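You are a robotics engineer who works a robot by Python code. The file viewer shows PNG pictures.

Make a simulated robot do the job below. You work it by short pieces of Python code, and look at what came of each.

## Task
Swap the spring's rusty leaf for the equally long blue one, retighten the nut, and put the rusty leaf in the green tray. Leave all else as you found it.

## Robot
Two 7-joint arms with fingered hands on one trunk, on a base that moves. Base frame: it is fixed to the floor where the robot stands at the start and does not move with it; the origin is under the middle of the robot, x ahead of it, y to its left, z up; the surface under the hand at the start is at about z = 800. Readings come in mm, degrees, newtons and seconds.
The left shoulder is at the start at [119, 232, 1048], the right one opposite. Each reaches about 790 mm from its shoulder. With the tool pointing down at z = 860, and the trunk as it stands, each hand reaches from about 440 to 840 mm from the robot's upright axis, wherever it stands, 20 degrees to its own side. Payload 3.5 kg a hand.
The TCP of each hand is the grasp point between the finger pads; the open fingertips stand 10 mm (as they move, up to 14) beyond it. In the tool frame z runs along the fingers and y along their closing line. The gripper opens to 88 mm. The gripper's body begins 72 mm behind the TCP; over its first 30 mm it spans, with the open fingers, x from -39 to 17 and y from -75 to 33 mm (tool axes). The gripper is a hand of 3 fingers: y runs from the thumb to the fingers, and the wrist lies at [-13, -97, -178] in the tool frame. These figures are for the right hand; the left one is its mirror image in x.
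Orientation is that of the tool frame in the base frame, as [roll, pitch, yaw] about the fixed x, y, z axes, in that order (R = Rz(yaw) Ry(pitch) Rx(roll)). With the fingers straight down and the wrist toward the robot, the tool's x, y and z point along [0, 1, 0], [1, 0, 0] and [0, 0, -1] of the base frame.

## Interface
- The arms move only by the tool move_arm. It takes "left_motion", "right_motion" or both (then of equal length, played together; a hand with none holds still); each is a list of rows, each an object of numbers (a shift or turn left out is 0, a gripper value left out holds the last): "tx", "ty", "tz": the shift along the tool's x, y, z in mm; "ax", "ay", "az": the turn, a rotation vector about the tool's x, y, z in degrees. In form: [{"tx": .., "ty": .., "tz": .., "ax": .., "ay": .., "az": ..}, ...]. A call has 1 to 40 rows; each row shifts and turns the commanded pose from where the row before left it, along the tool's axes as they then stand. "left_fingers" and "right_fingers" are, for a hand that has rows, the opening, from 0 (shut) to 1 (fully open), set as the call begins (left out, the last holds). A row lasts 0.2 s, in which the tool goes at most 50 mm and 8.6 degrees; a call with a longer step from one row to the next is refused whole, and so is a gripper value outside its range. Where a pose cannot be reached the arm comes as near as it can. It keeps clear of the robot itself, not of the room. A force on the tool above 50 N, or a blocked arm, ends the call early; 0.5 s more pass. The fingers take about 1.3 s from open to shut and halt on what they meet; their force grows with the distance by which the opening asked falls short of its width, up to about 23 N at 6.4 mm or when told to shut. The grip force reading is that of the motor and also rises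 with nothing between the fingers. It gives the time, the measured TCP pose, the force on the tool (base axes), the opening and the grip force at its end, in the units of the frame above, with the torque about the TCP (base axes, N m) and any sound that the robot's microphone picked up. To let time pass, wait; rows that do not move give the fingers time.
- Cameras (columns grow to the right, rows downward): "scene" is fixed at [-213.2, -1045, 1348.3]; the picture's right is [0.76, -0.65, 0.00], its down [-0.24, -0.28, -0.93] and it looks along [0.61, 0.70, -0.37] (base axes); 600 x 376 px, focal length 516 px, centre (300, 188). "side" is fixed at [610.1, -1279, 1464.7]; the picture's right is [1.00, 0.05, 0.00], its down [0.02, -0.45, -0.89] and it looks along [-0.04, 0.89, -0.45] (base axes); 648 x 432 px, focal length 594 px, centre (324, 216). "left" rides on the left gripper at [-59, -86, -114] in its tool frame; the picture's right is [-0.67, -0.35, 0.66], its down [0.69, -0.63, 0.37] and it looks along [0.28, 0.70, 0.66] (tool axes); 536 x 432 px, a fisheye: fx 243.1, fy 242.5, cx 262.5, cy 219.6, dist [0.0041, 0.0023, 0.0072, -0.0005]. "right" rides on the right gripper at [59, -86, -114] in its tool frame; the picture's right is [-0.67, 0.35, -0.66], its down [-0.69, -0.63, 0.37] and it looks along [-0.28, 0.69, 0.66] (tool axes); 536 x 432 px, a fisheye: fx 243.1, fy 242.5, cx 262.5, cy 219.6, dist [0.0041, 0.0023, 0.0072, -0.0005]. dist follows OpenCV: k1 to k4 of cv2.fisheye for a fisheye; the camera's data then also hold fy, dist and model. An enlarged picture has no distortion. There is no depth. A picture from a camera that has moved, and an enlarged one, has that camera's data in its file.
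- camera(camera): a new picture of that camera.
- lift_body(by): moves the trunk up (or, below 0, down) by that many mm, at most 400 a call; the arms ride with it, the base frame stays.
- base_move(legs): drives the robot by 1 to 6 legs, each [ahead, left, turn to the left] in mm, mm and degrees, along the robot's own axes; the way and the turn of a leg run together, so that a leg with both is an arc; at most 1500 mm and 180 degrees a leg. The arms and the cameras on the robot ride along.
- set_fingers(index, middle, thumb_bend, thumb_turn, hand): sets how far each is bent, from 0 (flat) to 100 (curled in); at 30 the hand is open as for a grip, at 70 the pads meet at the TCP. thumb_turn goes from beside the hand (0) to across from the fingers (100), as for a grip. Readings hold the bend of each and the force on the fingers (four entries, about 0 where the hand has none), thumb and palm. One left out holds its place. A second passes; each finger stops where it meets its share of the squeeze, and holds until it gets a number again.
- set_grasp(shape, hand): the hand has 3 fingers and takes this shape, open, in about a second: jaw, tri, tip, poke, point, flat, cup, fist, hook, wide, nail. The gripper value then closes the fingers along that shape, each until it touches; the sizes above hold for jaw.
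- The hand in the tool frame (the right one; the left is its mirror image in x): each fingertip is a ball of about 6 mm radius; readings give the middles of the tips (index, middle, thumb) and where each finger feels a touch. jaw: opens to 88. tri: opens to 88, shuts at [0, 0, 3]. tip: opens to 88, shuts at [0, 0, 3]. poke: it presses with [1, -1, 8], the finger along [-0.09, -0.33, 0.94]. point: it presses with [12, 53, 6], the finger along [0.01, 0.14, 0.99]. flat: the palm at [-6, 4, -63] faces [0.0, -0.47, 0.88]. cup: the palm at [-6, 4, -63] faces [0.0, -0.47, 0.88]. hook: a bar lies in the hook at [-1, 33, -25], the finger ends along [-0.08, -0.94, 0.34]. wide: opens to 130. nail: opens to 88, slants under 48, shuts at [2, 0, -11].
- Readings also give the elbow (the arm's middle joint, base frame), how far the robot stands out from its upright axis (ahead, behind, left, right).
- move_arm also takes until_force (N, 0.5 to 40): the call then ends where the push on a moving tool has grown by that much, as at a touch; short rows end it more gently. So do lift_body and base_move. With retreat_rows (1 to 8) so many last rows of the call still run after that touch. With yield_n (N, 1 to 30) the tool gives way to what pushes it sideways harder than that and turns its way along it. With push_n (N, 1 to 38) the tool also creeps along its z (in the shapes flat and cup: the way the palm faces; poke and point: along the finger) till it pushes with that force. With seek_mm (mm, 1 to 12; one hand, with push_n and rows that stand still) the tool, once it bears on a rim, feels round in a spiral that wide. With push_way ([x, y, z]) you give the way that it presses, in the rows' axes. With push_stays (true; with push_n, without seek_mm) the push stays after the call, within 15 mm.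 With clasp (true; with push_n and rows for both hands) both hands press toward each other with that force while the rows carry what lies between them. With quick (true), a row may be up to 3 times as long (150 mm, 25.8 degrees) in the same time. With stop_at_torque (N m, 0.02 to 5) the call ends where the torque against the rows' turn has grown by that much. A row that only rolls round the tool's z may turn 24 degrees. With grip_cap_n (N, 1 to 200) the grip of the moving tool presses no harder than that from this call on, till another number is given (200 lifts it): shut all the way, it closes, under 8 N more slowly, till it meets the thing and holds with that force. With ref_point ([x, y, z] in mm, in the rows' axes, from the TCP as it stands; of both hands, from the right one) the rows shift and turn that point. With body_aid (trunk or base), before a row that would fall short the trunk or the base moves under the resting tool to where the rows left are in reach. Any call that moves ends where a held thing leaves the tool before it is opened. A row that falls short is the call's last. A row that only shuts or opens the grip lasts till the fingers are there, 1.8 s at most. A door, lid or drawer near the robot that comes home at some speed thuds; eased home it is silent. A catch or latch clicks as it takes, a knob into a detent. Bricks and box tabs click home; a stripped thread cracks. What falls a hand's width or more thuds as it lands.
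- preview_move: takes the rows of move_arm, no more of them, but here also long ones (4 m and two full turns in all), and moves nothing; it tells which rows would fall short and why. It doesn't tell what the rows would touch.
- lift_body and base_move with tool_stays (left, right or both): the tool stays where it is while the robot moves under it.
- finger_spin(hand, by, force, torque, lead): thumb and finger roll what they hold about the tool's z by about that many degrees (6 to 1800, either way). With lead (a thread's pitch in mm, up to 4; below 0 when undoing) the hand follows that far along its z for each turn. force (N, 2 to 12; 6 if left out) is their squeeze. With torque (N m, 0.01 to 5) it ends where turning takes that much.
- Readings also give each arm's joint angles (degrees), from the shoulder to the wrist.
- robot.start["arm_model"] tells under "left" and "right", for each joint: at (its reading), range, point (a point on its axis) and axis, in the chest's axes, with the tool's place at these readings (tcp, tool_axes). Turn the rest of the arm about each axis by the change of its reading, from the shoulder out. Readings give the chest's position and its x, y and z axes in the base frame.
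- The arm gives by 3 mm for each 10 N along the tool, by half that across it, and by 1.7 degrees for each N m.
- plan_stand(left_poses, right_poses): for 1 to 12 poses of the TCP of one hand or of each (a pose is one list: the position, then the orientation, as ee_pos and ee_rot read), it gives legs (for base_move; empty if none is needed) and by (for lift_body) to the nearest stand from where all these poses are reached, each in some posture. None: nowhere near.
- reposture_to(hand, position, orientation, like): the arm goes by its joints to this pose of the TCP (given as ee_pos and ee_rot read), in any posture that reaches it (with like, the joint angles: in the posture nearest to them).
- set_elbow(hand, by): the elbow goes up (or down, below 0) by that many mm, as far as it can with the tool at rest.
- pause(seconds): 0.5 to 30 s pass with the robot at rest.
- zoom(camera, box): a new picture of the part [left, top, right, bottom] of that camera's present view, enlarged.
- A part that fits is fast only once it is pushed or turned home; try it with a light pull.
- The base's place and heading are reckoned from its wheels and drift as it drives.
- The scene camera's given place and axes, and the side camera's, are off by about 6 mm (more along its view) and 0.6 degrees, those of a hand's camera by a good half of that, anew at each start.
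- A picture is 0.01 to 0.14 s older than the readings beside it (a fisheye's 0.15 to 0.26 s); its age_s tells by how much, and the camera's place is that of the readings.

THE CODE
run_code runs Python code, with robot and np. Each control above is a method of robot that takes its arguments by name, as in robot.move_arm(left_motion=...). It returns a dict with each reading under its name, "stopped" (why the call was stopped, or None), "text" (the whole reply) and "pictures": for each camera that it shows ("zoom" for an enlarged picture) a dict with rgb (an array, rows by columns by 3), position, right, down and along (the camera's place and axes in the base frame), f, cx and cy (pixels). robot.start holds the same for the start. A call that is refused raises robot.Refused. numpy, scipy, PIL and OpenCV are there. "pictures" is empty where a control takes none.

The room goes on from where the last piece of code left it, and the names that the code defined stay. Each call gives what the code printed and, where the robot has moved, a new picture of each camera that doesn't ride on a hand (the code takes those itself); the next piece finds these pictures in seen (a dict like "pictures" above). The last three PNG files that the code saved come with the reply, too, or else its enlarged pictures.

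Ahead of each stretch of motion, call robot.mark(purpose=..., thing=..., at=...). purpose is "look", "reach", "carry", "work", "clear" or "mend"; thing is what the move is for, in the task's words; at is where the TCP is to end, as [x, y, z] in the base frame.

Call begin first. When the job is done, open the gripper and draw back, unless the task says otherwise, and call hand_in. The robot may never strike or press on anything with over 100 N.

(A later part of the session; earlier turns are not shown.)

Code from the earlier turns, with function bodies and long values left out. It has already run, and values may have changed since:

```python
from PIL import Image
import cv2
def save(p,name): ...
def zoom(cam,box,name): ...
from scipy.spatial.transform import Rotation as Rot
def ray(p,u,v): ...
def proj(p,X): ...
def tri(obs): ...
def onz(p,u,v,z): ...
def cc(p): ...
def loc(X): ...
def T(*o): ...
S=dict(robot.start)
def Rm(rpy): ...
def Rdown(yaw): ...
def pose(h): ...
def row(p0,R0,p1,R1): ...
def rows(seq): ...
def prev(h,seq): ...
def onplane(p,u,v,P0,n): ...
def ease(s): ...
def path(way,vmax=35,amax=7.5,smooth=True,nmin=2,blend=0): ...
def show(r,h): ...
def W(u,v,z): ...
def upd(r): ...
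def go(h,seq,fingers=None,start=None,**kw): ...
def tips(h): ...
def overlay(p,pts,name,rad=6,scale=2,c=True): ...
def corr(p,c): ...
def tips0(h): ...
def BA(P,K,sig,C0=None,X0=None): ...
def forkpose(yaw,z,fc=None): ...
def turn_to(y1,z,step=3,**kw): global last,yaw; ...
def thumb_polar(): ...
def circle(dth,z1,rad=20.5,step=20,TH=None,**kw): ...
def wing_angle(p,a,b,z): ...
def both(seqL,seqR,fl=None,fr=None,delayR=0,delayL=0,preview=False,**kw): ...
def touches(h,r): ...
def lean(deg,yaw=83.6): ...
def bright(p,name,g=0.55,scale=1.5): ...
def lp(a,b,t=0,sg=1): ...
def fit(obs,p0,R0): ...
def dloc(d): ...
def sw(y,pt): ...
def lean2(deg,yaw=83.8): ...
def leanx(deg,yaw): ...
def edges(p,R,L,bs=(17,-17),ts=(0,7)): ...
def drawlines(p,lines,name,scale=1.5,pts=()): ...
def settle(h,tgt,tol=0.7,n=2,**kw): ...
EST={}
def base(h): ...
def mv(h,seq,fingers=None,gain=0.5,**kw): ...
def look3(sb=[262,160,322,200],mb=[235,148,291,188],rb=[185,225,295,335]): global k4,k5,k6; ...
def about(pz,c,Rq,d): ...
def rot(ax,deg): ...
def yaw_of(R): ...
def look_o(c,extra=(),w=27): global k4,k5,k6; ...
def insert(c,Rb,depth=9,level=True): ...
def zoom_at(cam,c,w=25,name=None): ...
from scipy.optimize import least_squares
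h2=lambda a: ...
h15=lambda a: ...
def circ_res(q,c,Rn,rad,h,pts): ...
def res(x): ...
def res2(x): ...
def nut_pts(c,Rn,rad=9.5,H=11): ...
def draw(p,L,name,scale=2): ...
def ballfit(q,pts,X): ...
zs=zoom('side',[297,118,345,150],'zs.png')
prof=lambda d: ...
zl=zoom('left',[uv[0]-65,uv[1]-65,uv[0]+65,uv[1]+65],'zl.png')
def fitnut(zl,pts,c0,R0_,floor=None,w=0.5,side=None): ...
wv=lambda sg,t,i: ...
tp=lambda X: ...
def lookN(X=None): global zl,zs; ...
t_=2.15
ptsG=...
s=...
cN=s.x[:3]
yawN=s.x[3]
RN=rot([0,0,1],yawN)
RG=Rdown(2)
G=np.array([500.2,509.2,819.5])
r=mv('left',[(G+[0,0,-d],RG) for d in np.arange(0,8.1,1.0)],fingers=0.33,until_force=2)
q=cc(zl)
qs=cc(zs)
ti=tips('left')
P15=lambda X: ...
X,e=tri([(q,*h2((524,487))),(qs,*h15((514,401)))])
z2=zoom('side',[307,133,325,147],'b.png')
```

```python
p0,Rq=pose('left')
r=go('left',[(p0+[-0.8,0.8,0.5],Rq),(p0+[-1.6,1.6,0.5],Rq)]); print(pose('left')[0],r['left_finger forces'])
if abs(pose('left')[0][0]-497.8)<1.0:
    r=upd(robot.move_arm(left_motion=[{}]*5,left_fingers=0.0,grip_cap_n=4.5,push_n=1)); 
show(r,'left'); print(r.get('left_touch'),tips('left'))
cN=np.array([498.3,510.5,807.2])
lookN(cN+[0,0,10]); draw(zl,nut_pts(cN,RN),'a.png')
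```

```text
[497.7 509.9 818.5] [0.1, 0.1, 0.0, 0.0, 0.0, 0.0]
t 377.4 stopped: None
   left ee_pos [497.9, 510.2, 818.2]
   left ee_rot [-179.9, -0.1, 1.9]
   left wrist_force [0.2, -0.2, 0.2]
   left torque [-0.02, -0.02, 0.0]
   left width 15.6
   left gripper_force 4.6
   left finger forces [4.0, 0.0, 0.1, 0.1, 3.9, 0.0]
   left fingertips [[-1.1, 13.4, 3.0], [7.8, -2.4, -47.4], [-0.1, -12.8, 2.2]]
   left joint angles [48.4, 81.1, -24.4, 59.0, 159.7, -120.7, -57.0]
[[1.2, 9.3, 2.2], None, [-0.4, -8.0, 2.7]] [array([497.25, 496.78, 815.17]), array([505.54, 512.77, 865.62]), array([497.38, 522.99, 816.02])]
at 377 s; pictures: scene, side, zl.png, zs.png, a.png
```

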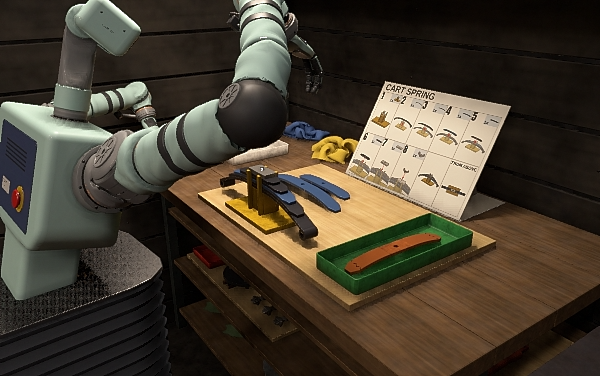

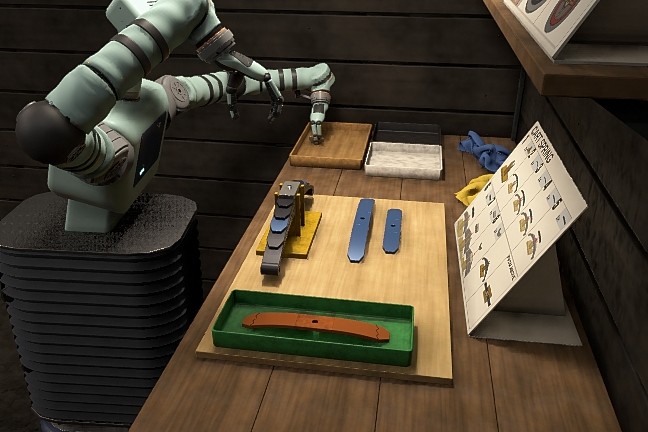

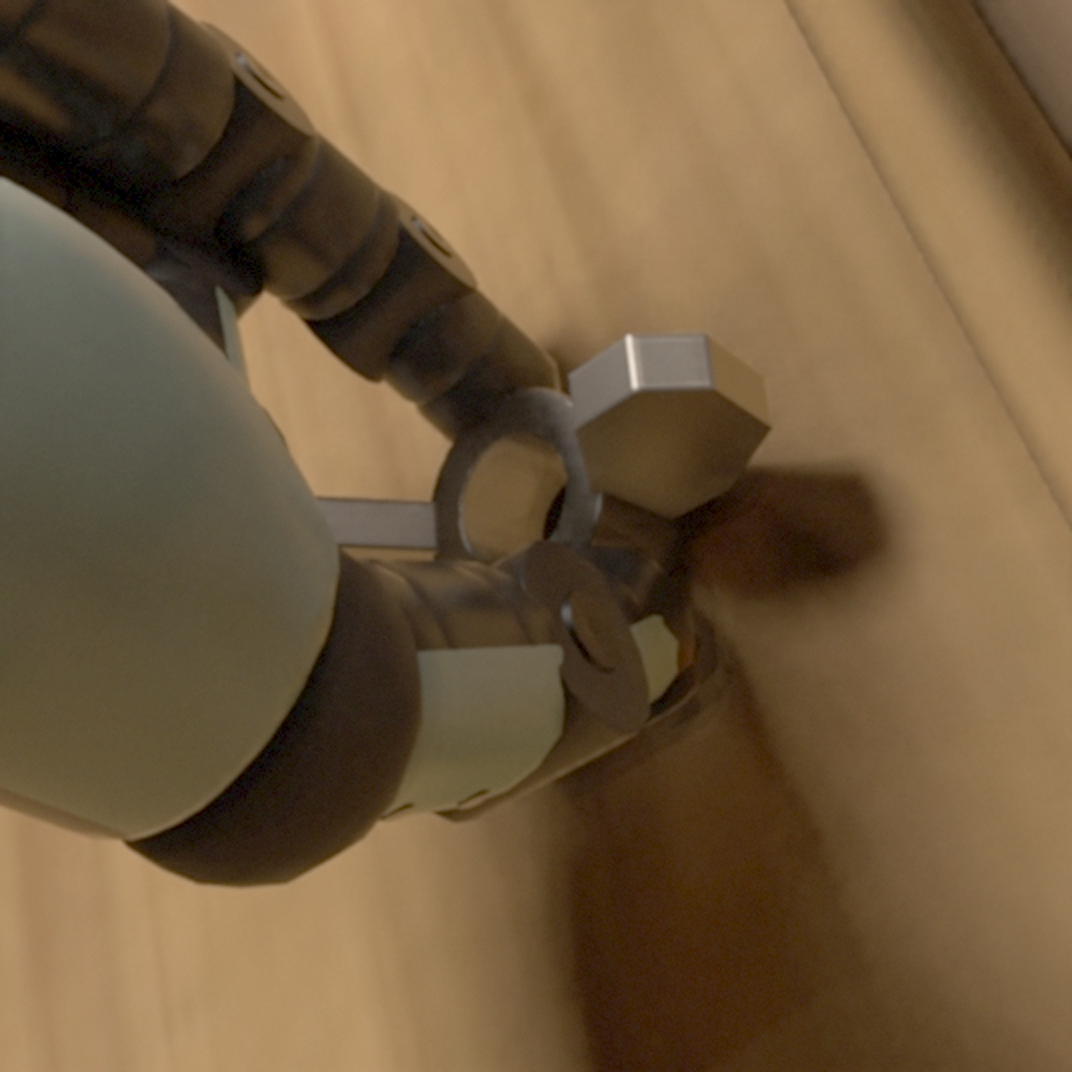

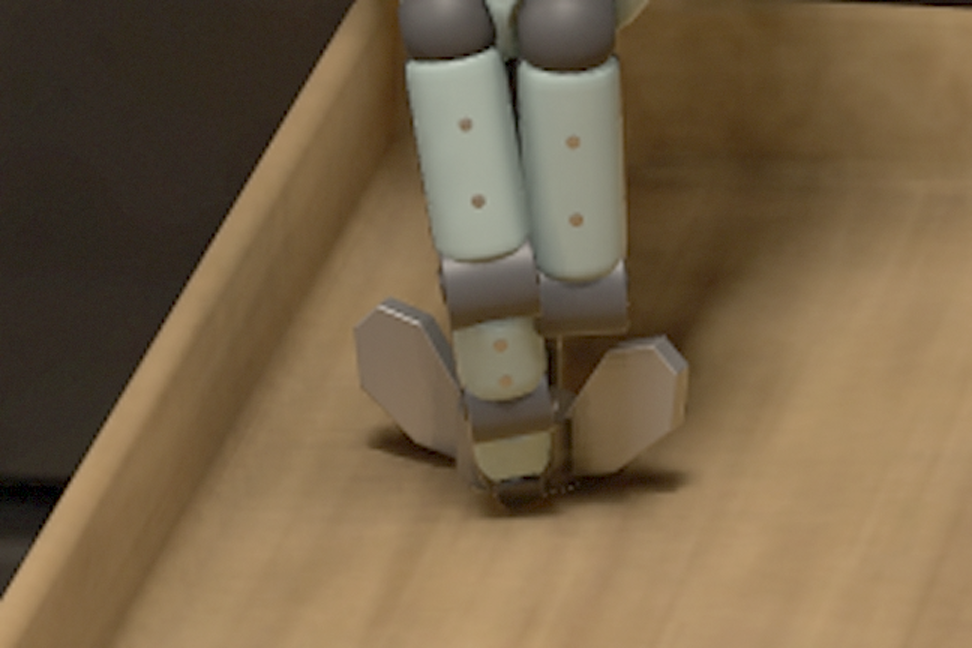

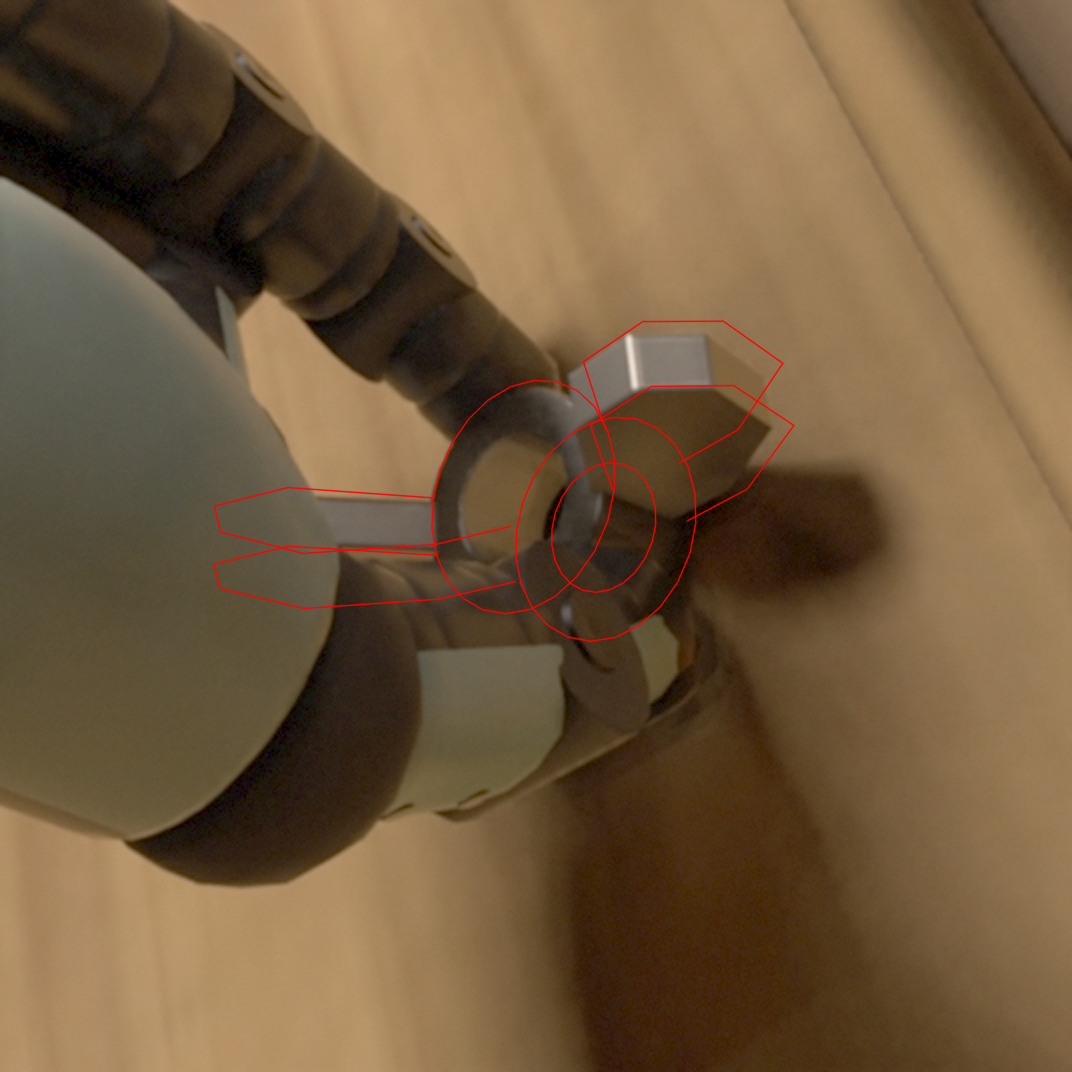

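```python
BOXN=[235,205,365,335]
ref=zoom('left',BOXN,'a.png'); ref['cam']='left'
p0,Rq=pose('left'); EST['left']=(p0,Rq)
robot.mark(purpose='mend',thing='the nut',at=list((p0+[0,0,40]).round(1)))
r=mv('left',path([(p0,Rq),(p0+[0,0,40],Rq)],vmax=8)); show(r,'left'); print(r.get('left_touch'),r.get('heard'))
now=zoom('left',BOXN,'b.png'); now['cam']='left'
def pair(a,b,name):
    f=lambda p:np.clip((np.asarray(p['rgb'])/255.)**0.55*255,0,255).astype(np.uint8)
    im=np.hstack([f(a),f(b)]); Image.fromarray(cv2.resize(im,None,fx=1.5,fy=1.5,interpolation=cv2.INTER_CUBIC)).save(name)
pair(ref,now,'b.png')
zs=zoom('side',[297,112,333,142],'zs.png'); zs['cam']='side'; bright(zs,'zs.png')
```

```text
t 379.3 stopped: None
   left ee_pos [499.2, 510.6, 857.8]
   left ee_rot [-179.9, -0.1, 1.9]
   left wrist_force [-0.4, 0.2, 0.2]
   left torque [-0.03, 0.0, 0.01]
   left width 15.6
   left gripper_force 4.9
   left finger forces [3.9, 0.1, 0.0, 0.0, 4.0, 0.0]
   left fingertips [[-1.1, 13.4, 3.0], [7.8, -2.4, -47.4], [-0.1, -12.8, 2.2]]
   left joint angles [52.5, 84.0, -25.6, 59.3, 164.6, -125.5, -51.7]
[[-0.1, 8.5, 3.0], None, [0.2, -7.5, 2.5]] None
at 379 s; pictures: scene, side, a.png, b.png, zs.png
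```

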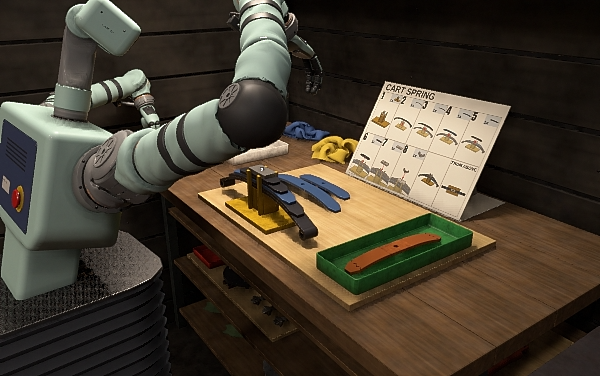

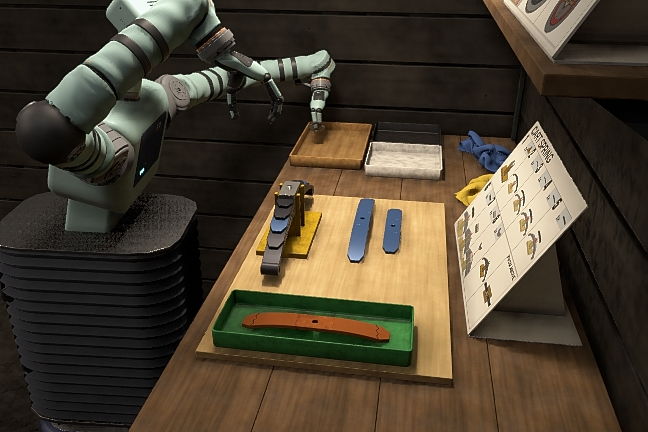

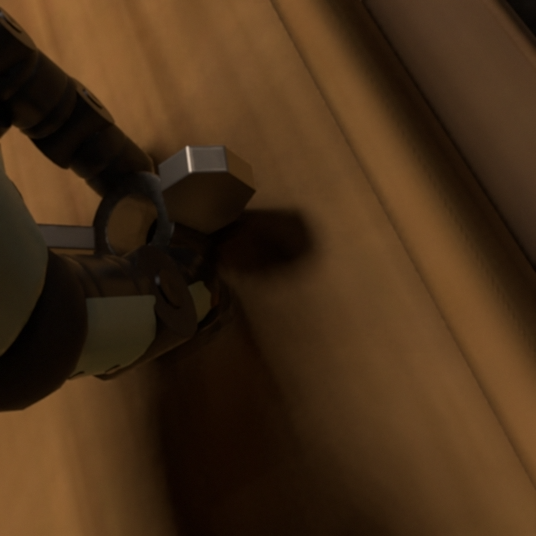

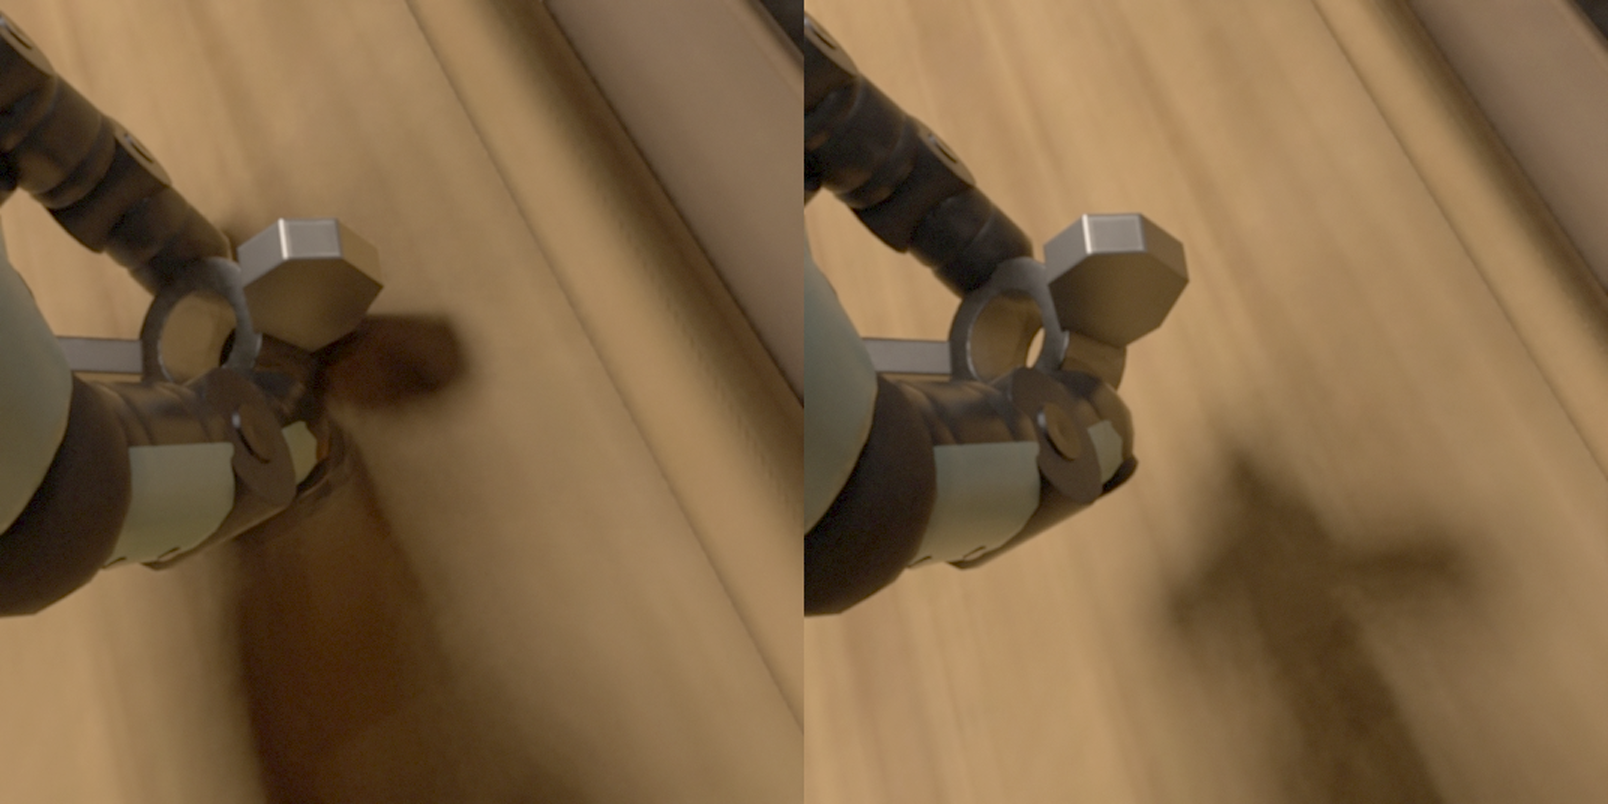

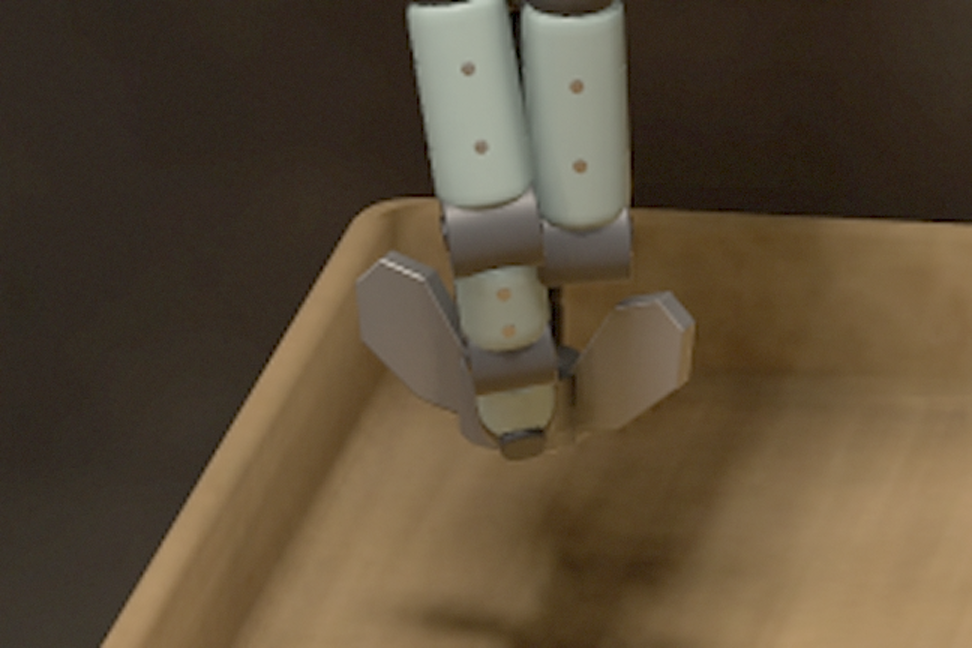

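```python
bt=W(-0.6,-0.4,939.6); print(bt)
p0,Rq=pose('left')
hov=(np.array([bt[0]-1.5,bt[1],968.]),Rdown(112))
way=[(p0,Rq),(np.array([500,420,875.]),Rdown(20)),(np.array([492,200,930.]),Rdown(58)),(np.array([482,0,985.]),Rdown(93)),(hov[0]+[0,20,14],Rdown(109)),hov]
seq=path(way,vmax=30,amax=6,blend=25); print(len(seq)); 
pv=prev('left',seq+[(hov[0]-[0,0,20],Rdown(112))]+[(hov[0]-[0,0,20],Rdown(y)) for y in(70,30,-10,-40,-55)]); print(pv['text'][:300])
robot.mark(purpose='carry',thing='the nut',at=[float(bt[0]),float(bt[1]),948.])
if pv['text'].startswith('every row'):
    r=mv('left',seq); show(r,'left'); print(r.get('left_touch'),r.get('heard'))
    now=zoom('left',BOXN,'b.png'); now['cam']='left'; pair(ref,now,'b.png')
    zs=zoom_at('side',bt+[0,0,15],w=20,name='zs.png'); zc=zoom_at('scene',bt+[0,0,15],w=18,name='zc.png')
```

```text
[ 478.34 -112.45  939.6 ]
25
every row is in reach
left fingertips at the last pose, as now bent (base frame): [[468.0, -121.0, 944.0], [485.0, -117.0, 994.0], [489.0, -106.0, 945.0]]
t 385.3 stopped: None
   left ee_pos [480.7, -112.7, 967.1]
   left ee_rot [-179.9, -0.1, 112.2]
   left wrist_force [-0.6, -0.5, -0.1]
   left torque [0.0, 0.0, 0.02]
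   left width 15.0
   left gripper_force 4.7
   left finger forces [3.8, 0.0, 0.1, 0.0, 3.8, 0.0]
   left fingertips [[-1.1, 12.7, 3.2], [7.8, -2.4, -47.4], [-0.1, -12.8, 2.2]]
   left joint angles [134.6, 19.1, -83.6, 88.3, 126.2, -121.5, 159.1]
[[-0.2, 9.4, 2.2], None, [0.5, -8.8, 2.7]] None
at 385 s; pictures: scene, side, b.png, zs.png, zc.png
```

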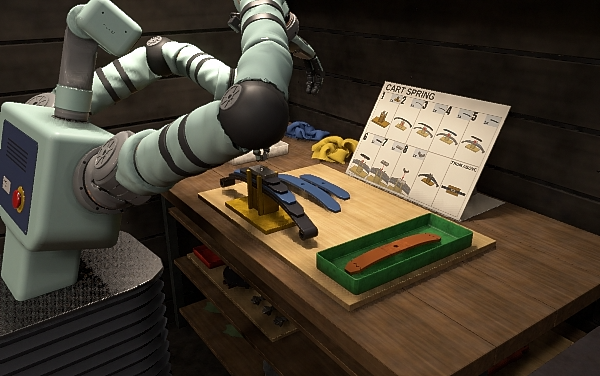

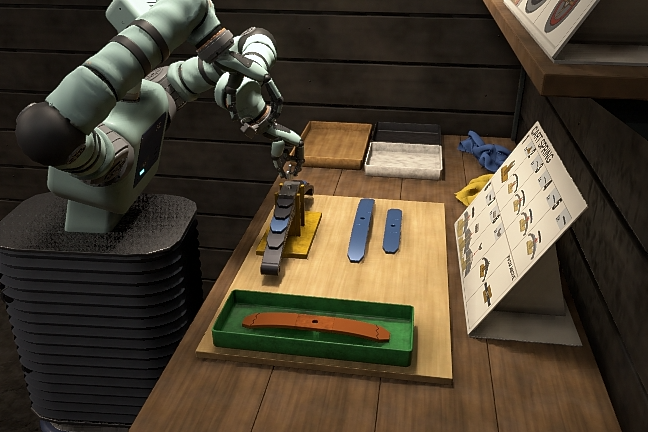

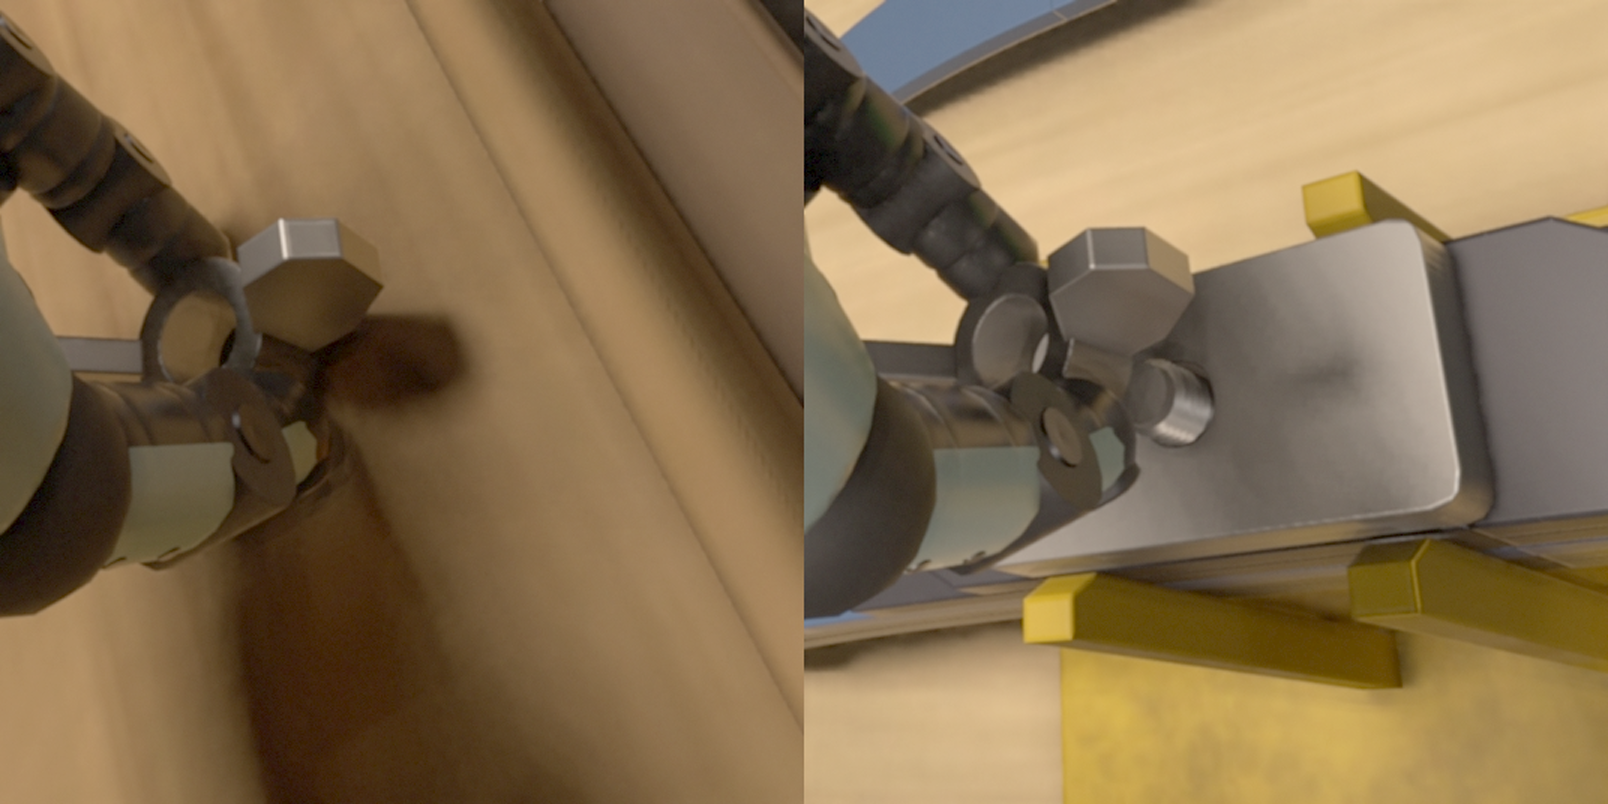

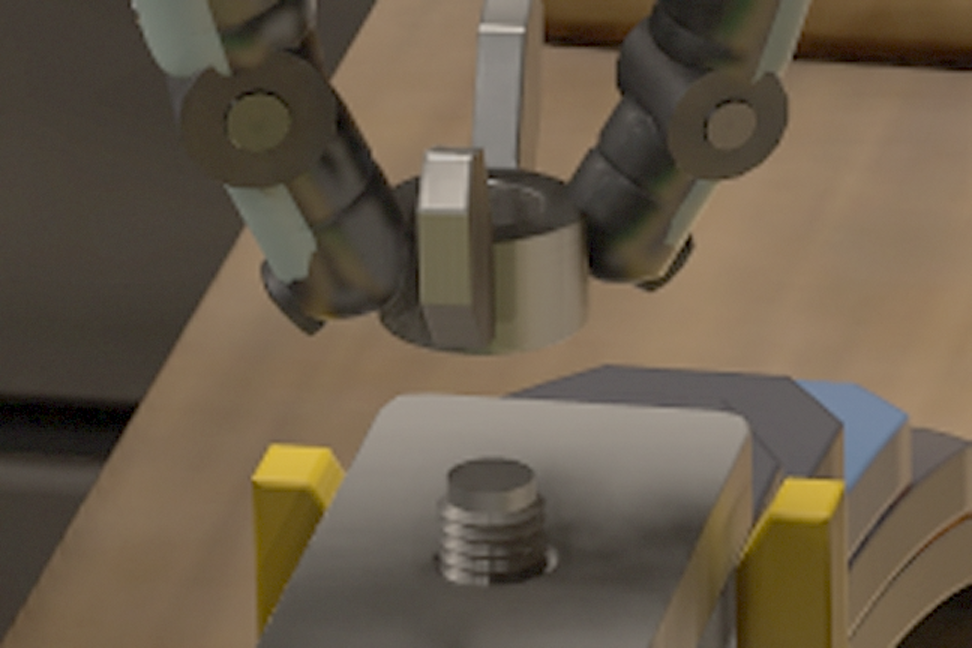

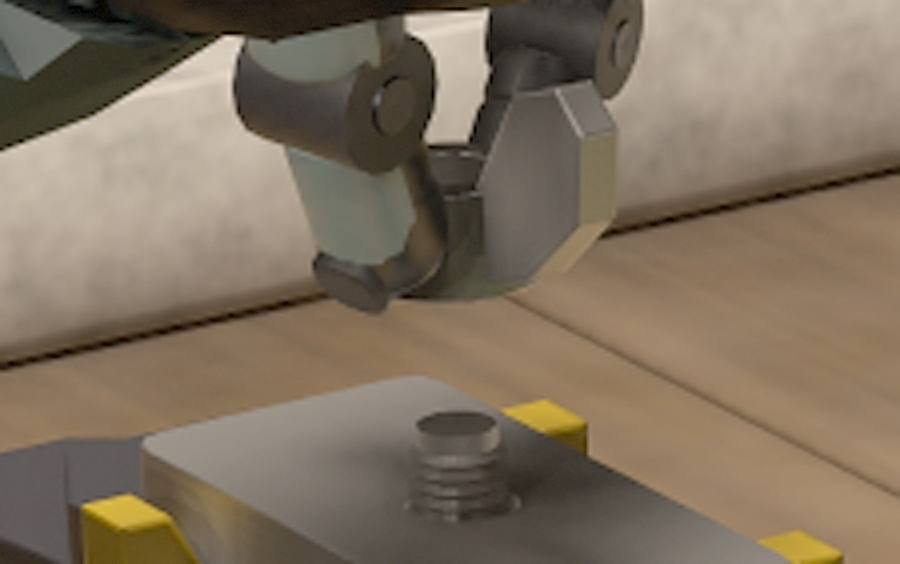

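```python
qs=cc(zs); qc=cc(zc); ql=cc(now)
Xb,e=tri([(qs,*h15((492,476))),(qc,*h15((457,424)))]); print('bolt',Xb.round(2),e)
offs={'s':h15((492,476))-proj(qs,Xb),'c':h15((457,424))-proj(qc,Xb),'l':h15((1146-804,392))-proj(ql,Xb)}; print(offs)
# nut frame: x along wings (toward +y base), y = z cross x (toward -x base); the near wing is -x
obsS=[((0,0,0),(484,312)),((0,0,11),(483,207)),(wv(-1,-t_,3),(472,152)),(wv(-1,-t_,2),(469,210)),(wv(-1,-t_,1),(470,305)),(wv(-1,t_,3),(427,152)),(wv(-1,t_,2),(420,208)),(wv(-1,t_,1),(423,303)),(wv(1,t_,4),(479,30)),(wv(1,-t_,4),(525,30))]
obsC=[(wv(-1,t_,4),(513,93)),(wv(-1,t_,3),(557,87)),(wv(-1,t_,2),(581,137)),(wv(-1,t_,1),(581,224)),(wv(-1,t_,0),(528,281)),(wv(-1,-t_,3),(591,82)),(wv(-1,-t_,2),(615,131)),(wv(-1,-t_,1),(613,219))]
obsL=[(wv(-1,t_,3),(1090-804,268)),(wv(-1,t_,2),(1146-804,267)),(wv(-1,t_,1),(1195-804,295)),(wv(-1,-t_,3),(1087-804,229)),(wv(-1,-t_,2),(1144-804,228)),(wv(-1,-t_,4),(1048-804,257)),(wv(-1,t_,4),(1051-804,292)),((0,0,11),(1009-804,341))]
def fit3(sets,x0):
    def f(x):
        Rn=Rot.from_rotvec(np.radians([x[3],x[4],0])).as_matrix()@rot([0,0,1],x[5]); o=[]
        for q_,obs,off in sets:
            for X,p in obs: o+=list(proj(q_,x[:3]+x[6]*Rn@np.array(X,float))+off-h15(p))
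        o.append((x[6]-0.985)*100)
        return np.array(o)
    s=least_squares(f,x0,loss='soft_l1'); return s.x,np.sqrt(np.mean(s.fun**2))
x0=np.r_[Xb+[0,0,16],0,0,88,0.985]
for sets in([(qs,obsS,offs['s']),(qc,obsC,offs['c'])],[(qs,obsS,offs['s']),(qc,obsC,offs['c']),(ql,obsL,offs['l'])]):
    x,rm=fit3(sets,x0); print((x[:3]-Xb).round(2),x[3:].round(2),rm)
print(pose('left')[0]-x[:3])
```

```text
bolt [ 478.45 -112.54  939.79] [0.08 0.08]
{'s': array([0.  , 0.15]), 'c': array([ 0.11, -0.62]), 'l': array([ 0.14, -2.15])}
[-0.26 -0.49 16.1 ] [-2.5   0.94 88.6   0.98] 1.1176450543512984
[-0.24 -0.3  16.04] [-2.55  0.9  88.65  0.98] 1.092681709675853
[ 2.49  0.14 11.27]
at 385 s; pictures: none, as the robot has not moved
```

```python
p0,Rq=pose('left'); nb=x[:3].copy(); XB=Xb.copy()
Rc=Rot.from_rotvec(np.radians([2.5,-0.9,0])).as_matrix()
tg=about((p0,Rq),nb,Rc,XB+[0,0,3]-nb); print(tg[0],p0)
seq=path([(p0,Rq),tg],vmax=4,nmin=4)
r=go('left',seq); EST['left']=pose('left'); show(r,'left')
def look_b():
    global now,zs,zc
    now=zoom('left',BOXN,'b.png'); now['cam']='left'; bright(now,'b.png')
    zs=zoom_at('side',bt+[0,0,12],w=20,name='zs.png'); zc=zoom_at('scene',bt+[0,0,12],w=18,name='zc.png')
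look_b()
```

```text
[ 480.77 -112.89  954.09] [ 480.7 -112.7  967.1]
t 386.8 stopped: None
   left ee_pos [479.5, -114.0, 954.2]
   left ee_rot [178.4, -2.0, 112.3]
   left wrist_force [0.7, 1.1, 0.0]
   left torque [-0.03, -0.01, 0.02]
   left width 15.0
   left gripper_force 4.6
   left finger forces [3.8, 0.1, 0.1, 0.0, 3.9, 0.0]
   left fingertips [[-1.1, 12.7, 3.2], [7.8, -2.4, -47.4], [-0.1, -12.8, 2.2]]
   left joint angles [134.7, 17.3, -85.6, 87.8, 125.8, -121.9, 159.6]
at 387 s; pictures: scene, side, b.png, zs.png, zc.png
```

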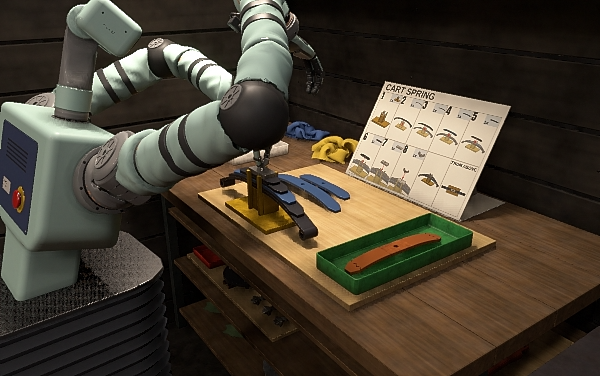

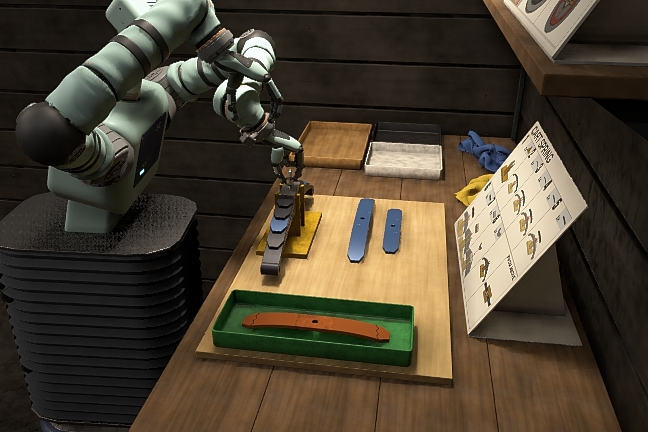

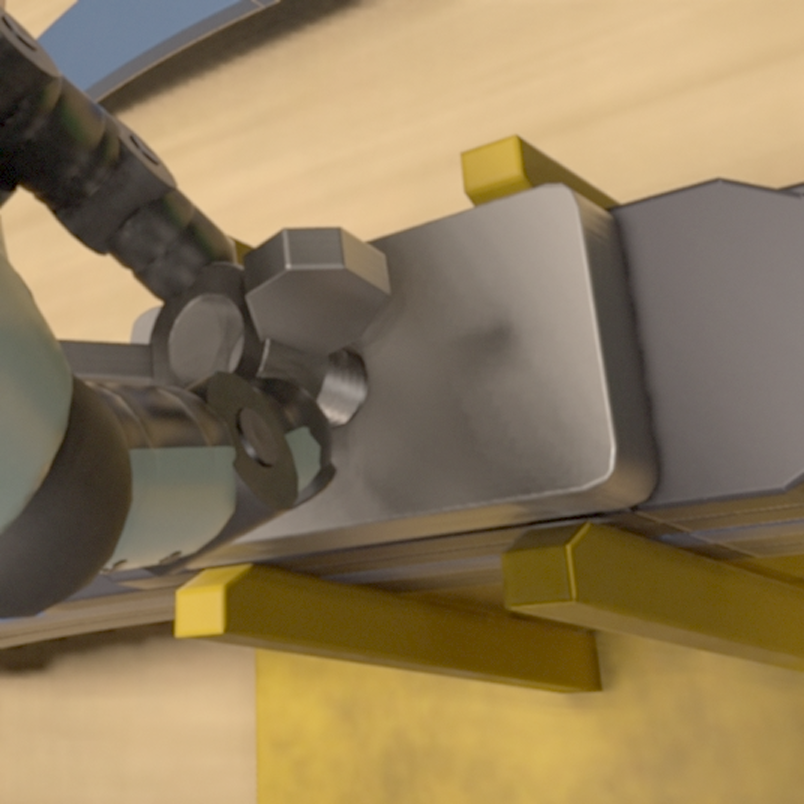

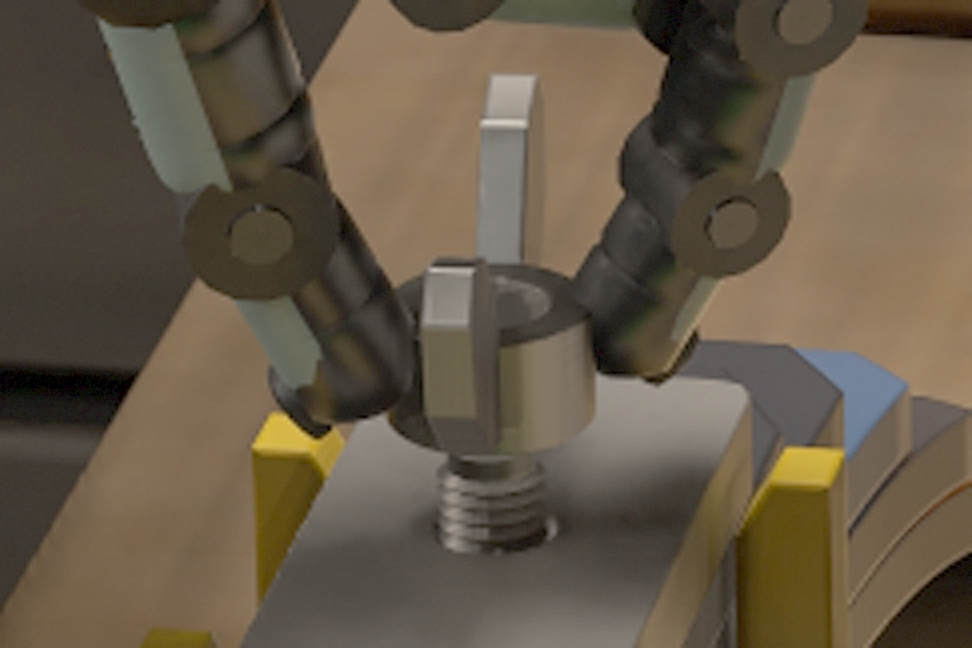

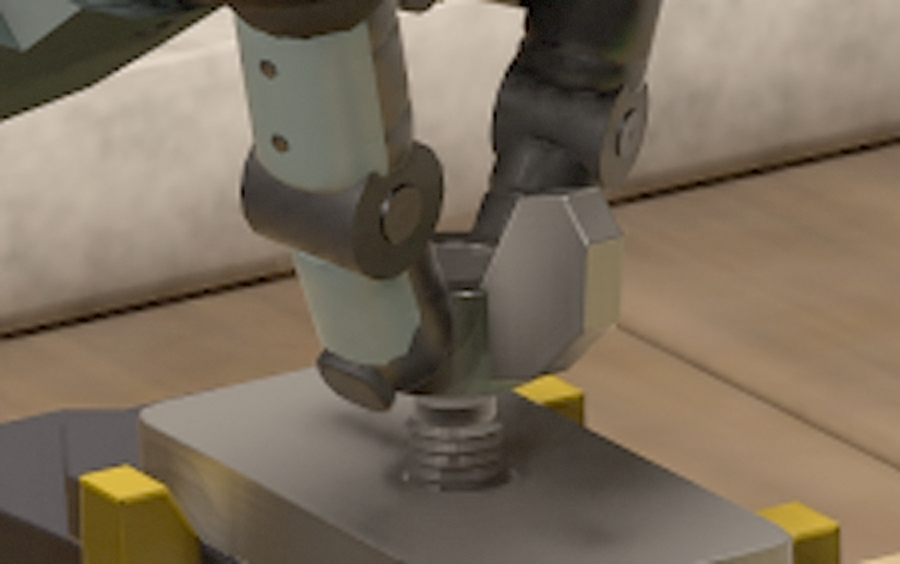

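```python
qs=cc(zs); qc=cc(zc)
obsS=[((0,0,0),(491,412)),((0,0,11),(488,305)),(wv(-1,-t_,3),(476,266)),(wv(-1,-t_,2),(472,324)),(wv(-1,-t_,1),(475,418)),(wv(-1,t_,3),(429,266)),(wv(-1,t_,2),(422,322)),(wv(-1,t_,1),(425,416)),(wv(1,t_,4),(481,123)),(wv(1,-t_,4),(528,124)),(wv(1,t_,3),(491,75)),(wv(1,-t_,3),(537,76))]
obsC=[(wv(-1,t_,4),(520,196)),(wv(-1,t_,3),(563,193)),(wv(-1,t_,2),(588,243)),(wv(-1,t_,1),(584,332)),(wv(-1,-t_,3),(597,187)),(wv(-1,-t_,2),(621,237)),(wv(-1,-t_,1),(618,325))]
x,rm=fit3([(qs,obsS,offs['s']),(qc,obsC,offs['c'])],np.r_[XB+[0,0,3],0,0,88,0.985]); print((x[:3]-XB).round(2),x[3:].round(2),rm,pose('left')[0]-x[:3])
```

```text
[-0.1  -0.21  3.31] [-0.2   0.34 88.54  0.99] 1.04931029550805 [ 1.15 -1.25 11.1 ]
at 387 s; pictures: none, as the robot has not moved
```

```python
p0,Rq=pose('left')
seq=[(p0+[0.1,0.2,-d],Rq) for d in [1.5,3,4,4.8,5.6,6.4,7.2,8]]
r=go('left',seq,until_force=2); show(r,'left'); print(r.get('left_touch'),r.get('heard'))
look_b()
```

```text
t 388.9 stopped: stopped in row 8 (left hand): the force on the tool changed by as much as was asked; the commanded pose now lies on the row's line, as far along as the tool got
   left ee_pos [480.0, -114.6, 948.9]
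   left ee_rot [178.4, -2.0, 112.3]
   left wrist_force [0.8, 0.2, 1.1]
   left torque [0.02, 0.02, 0.0]
   left width 14.0
   left gripper_force 5.2
   left finger forces [4.3, 0.1, 0.0, 0.1, 3.9, 0.0]
   left fingertips [[-1.1, 12.7, 3.2], [7.8, -2.4, -47.4], [0.3, -13.0, 3.5]]
   left joint angles [134.3, 17.1, -85.9, 88.2, 125.1, -121.4, 159.9]
[[0.1, 8.7, 3.3], None, [-1.0, -8.1, 3.1]] None
at 389 s; pictures: scene, side, b.png, zs.png, zc.png
```

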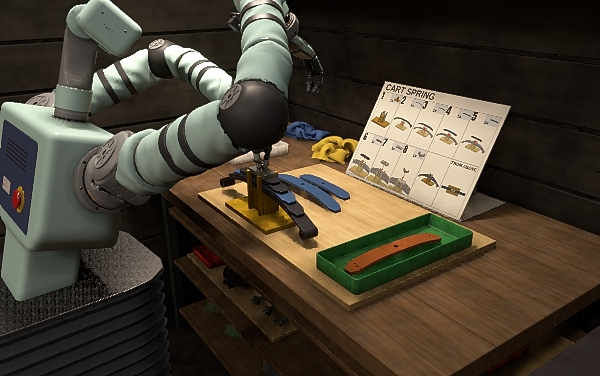

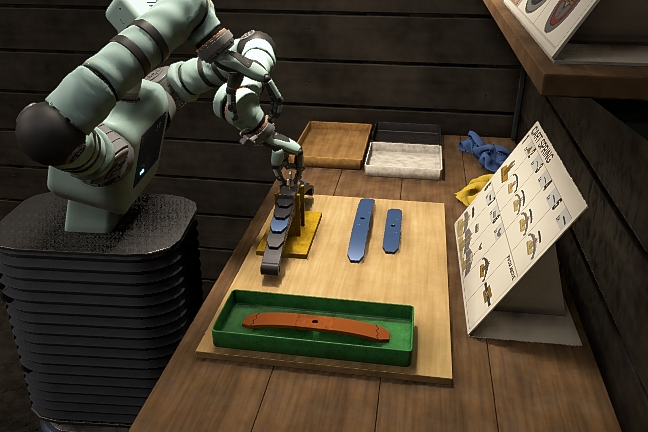

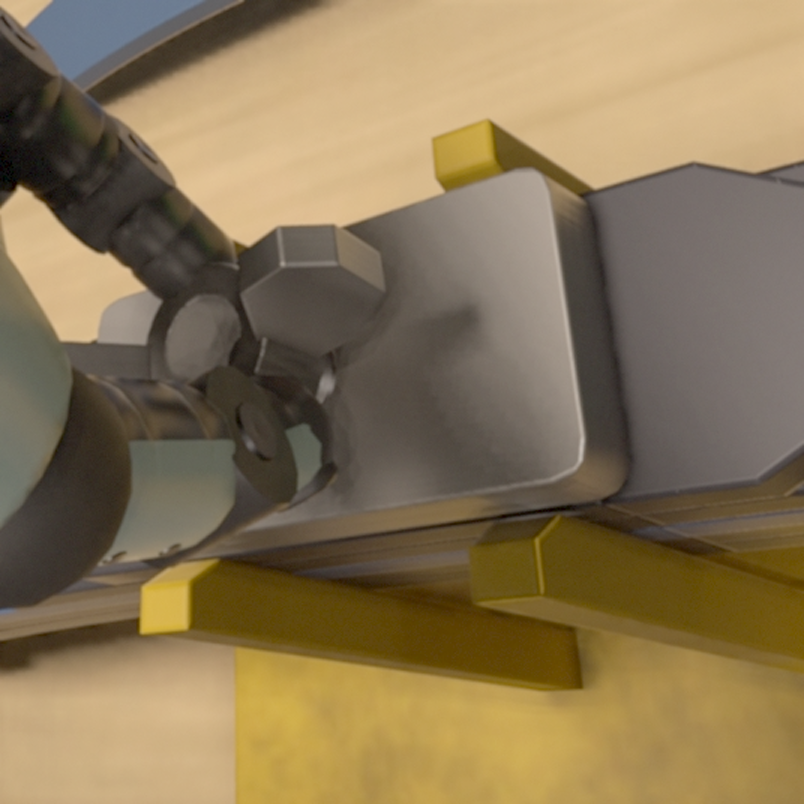

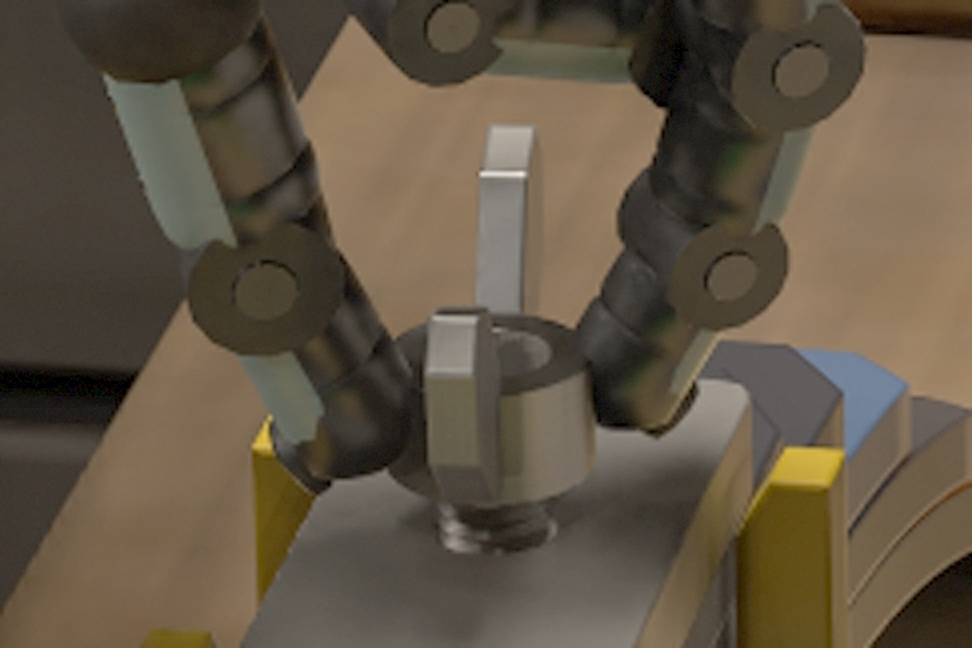

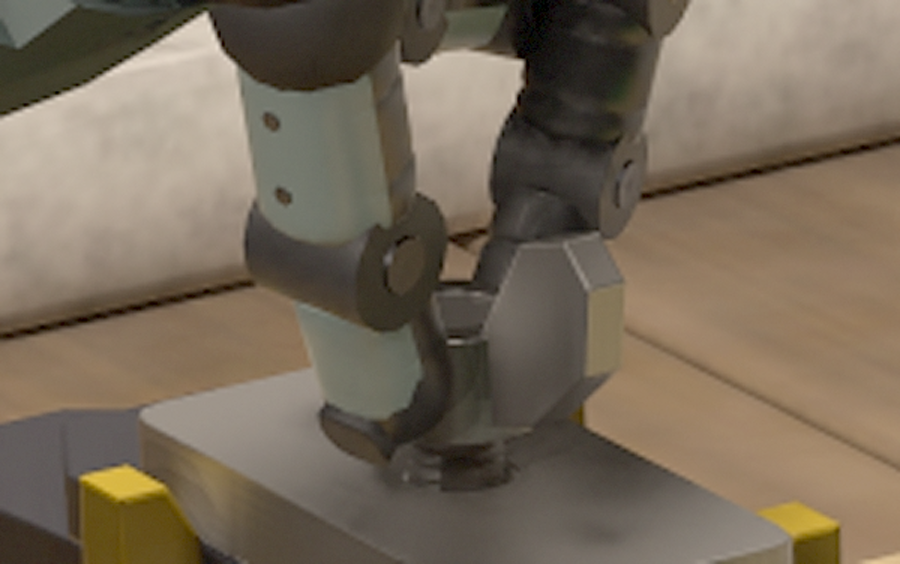

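```python
def twist(deg,cT=(0,0.3,3),d=(0,0,0),step=6,**kw):
    p0,Rq=pose('left'); c=p0+Rq@np.array(cT,float)
    n=int(np.ceil(abs(deg)/step+1.5)); tt=np.arange(n)+.5; w=np.minimum(1,np.minimum(tt,n-tt)/1.5); s=np.cumsum(w)/w.sum()
    seq=[about((p0,Rq),c,rot([0,0,1],deg*u),np.array(d,float)*u) for u in s]
    r=go('left',seq,**kw); EST['left']=pose('left'); return r
robot.mark(purpose='work',thing='the nut',at=[479,-113,948])
r=twist(-55,push_n=2); show(r,'left'); print(r.get('left_touch'),r.get('heard'))
look_b()
```

```text
t 391.6 stopped: None
   left ee_pos [479.3, -114.1, 948.4]
   left ee_rot [178.5, -2.1, 57.1]
   left wrist_force [-1.3, -2.6, 1.1]
   left torque [0.02, -0.01, 0.02]
   left width 16.2
   left gripper_force 4.2
   left finger forces [3.3, 0.0, 0.0, 0.0, 5.3, 0.0]
   left fingertips [[-1.1, 12.7, 3.2], [7.8, -2.4, -47.4], [-1.5, -13.5, 2.7]]
   left joint angles [110.6, 28.7, -64.0, 105.3, 94.3, -102.6, 98.7]
[[1.3, 8.8, 2.7], None, [-0.1, -8.1, 2.3]] None
at 392 s; pictures: scene, side, b.png, zs.png, zc.png
```

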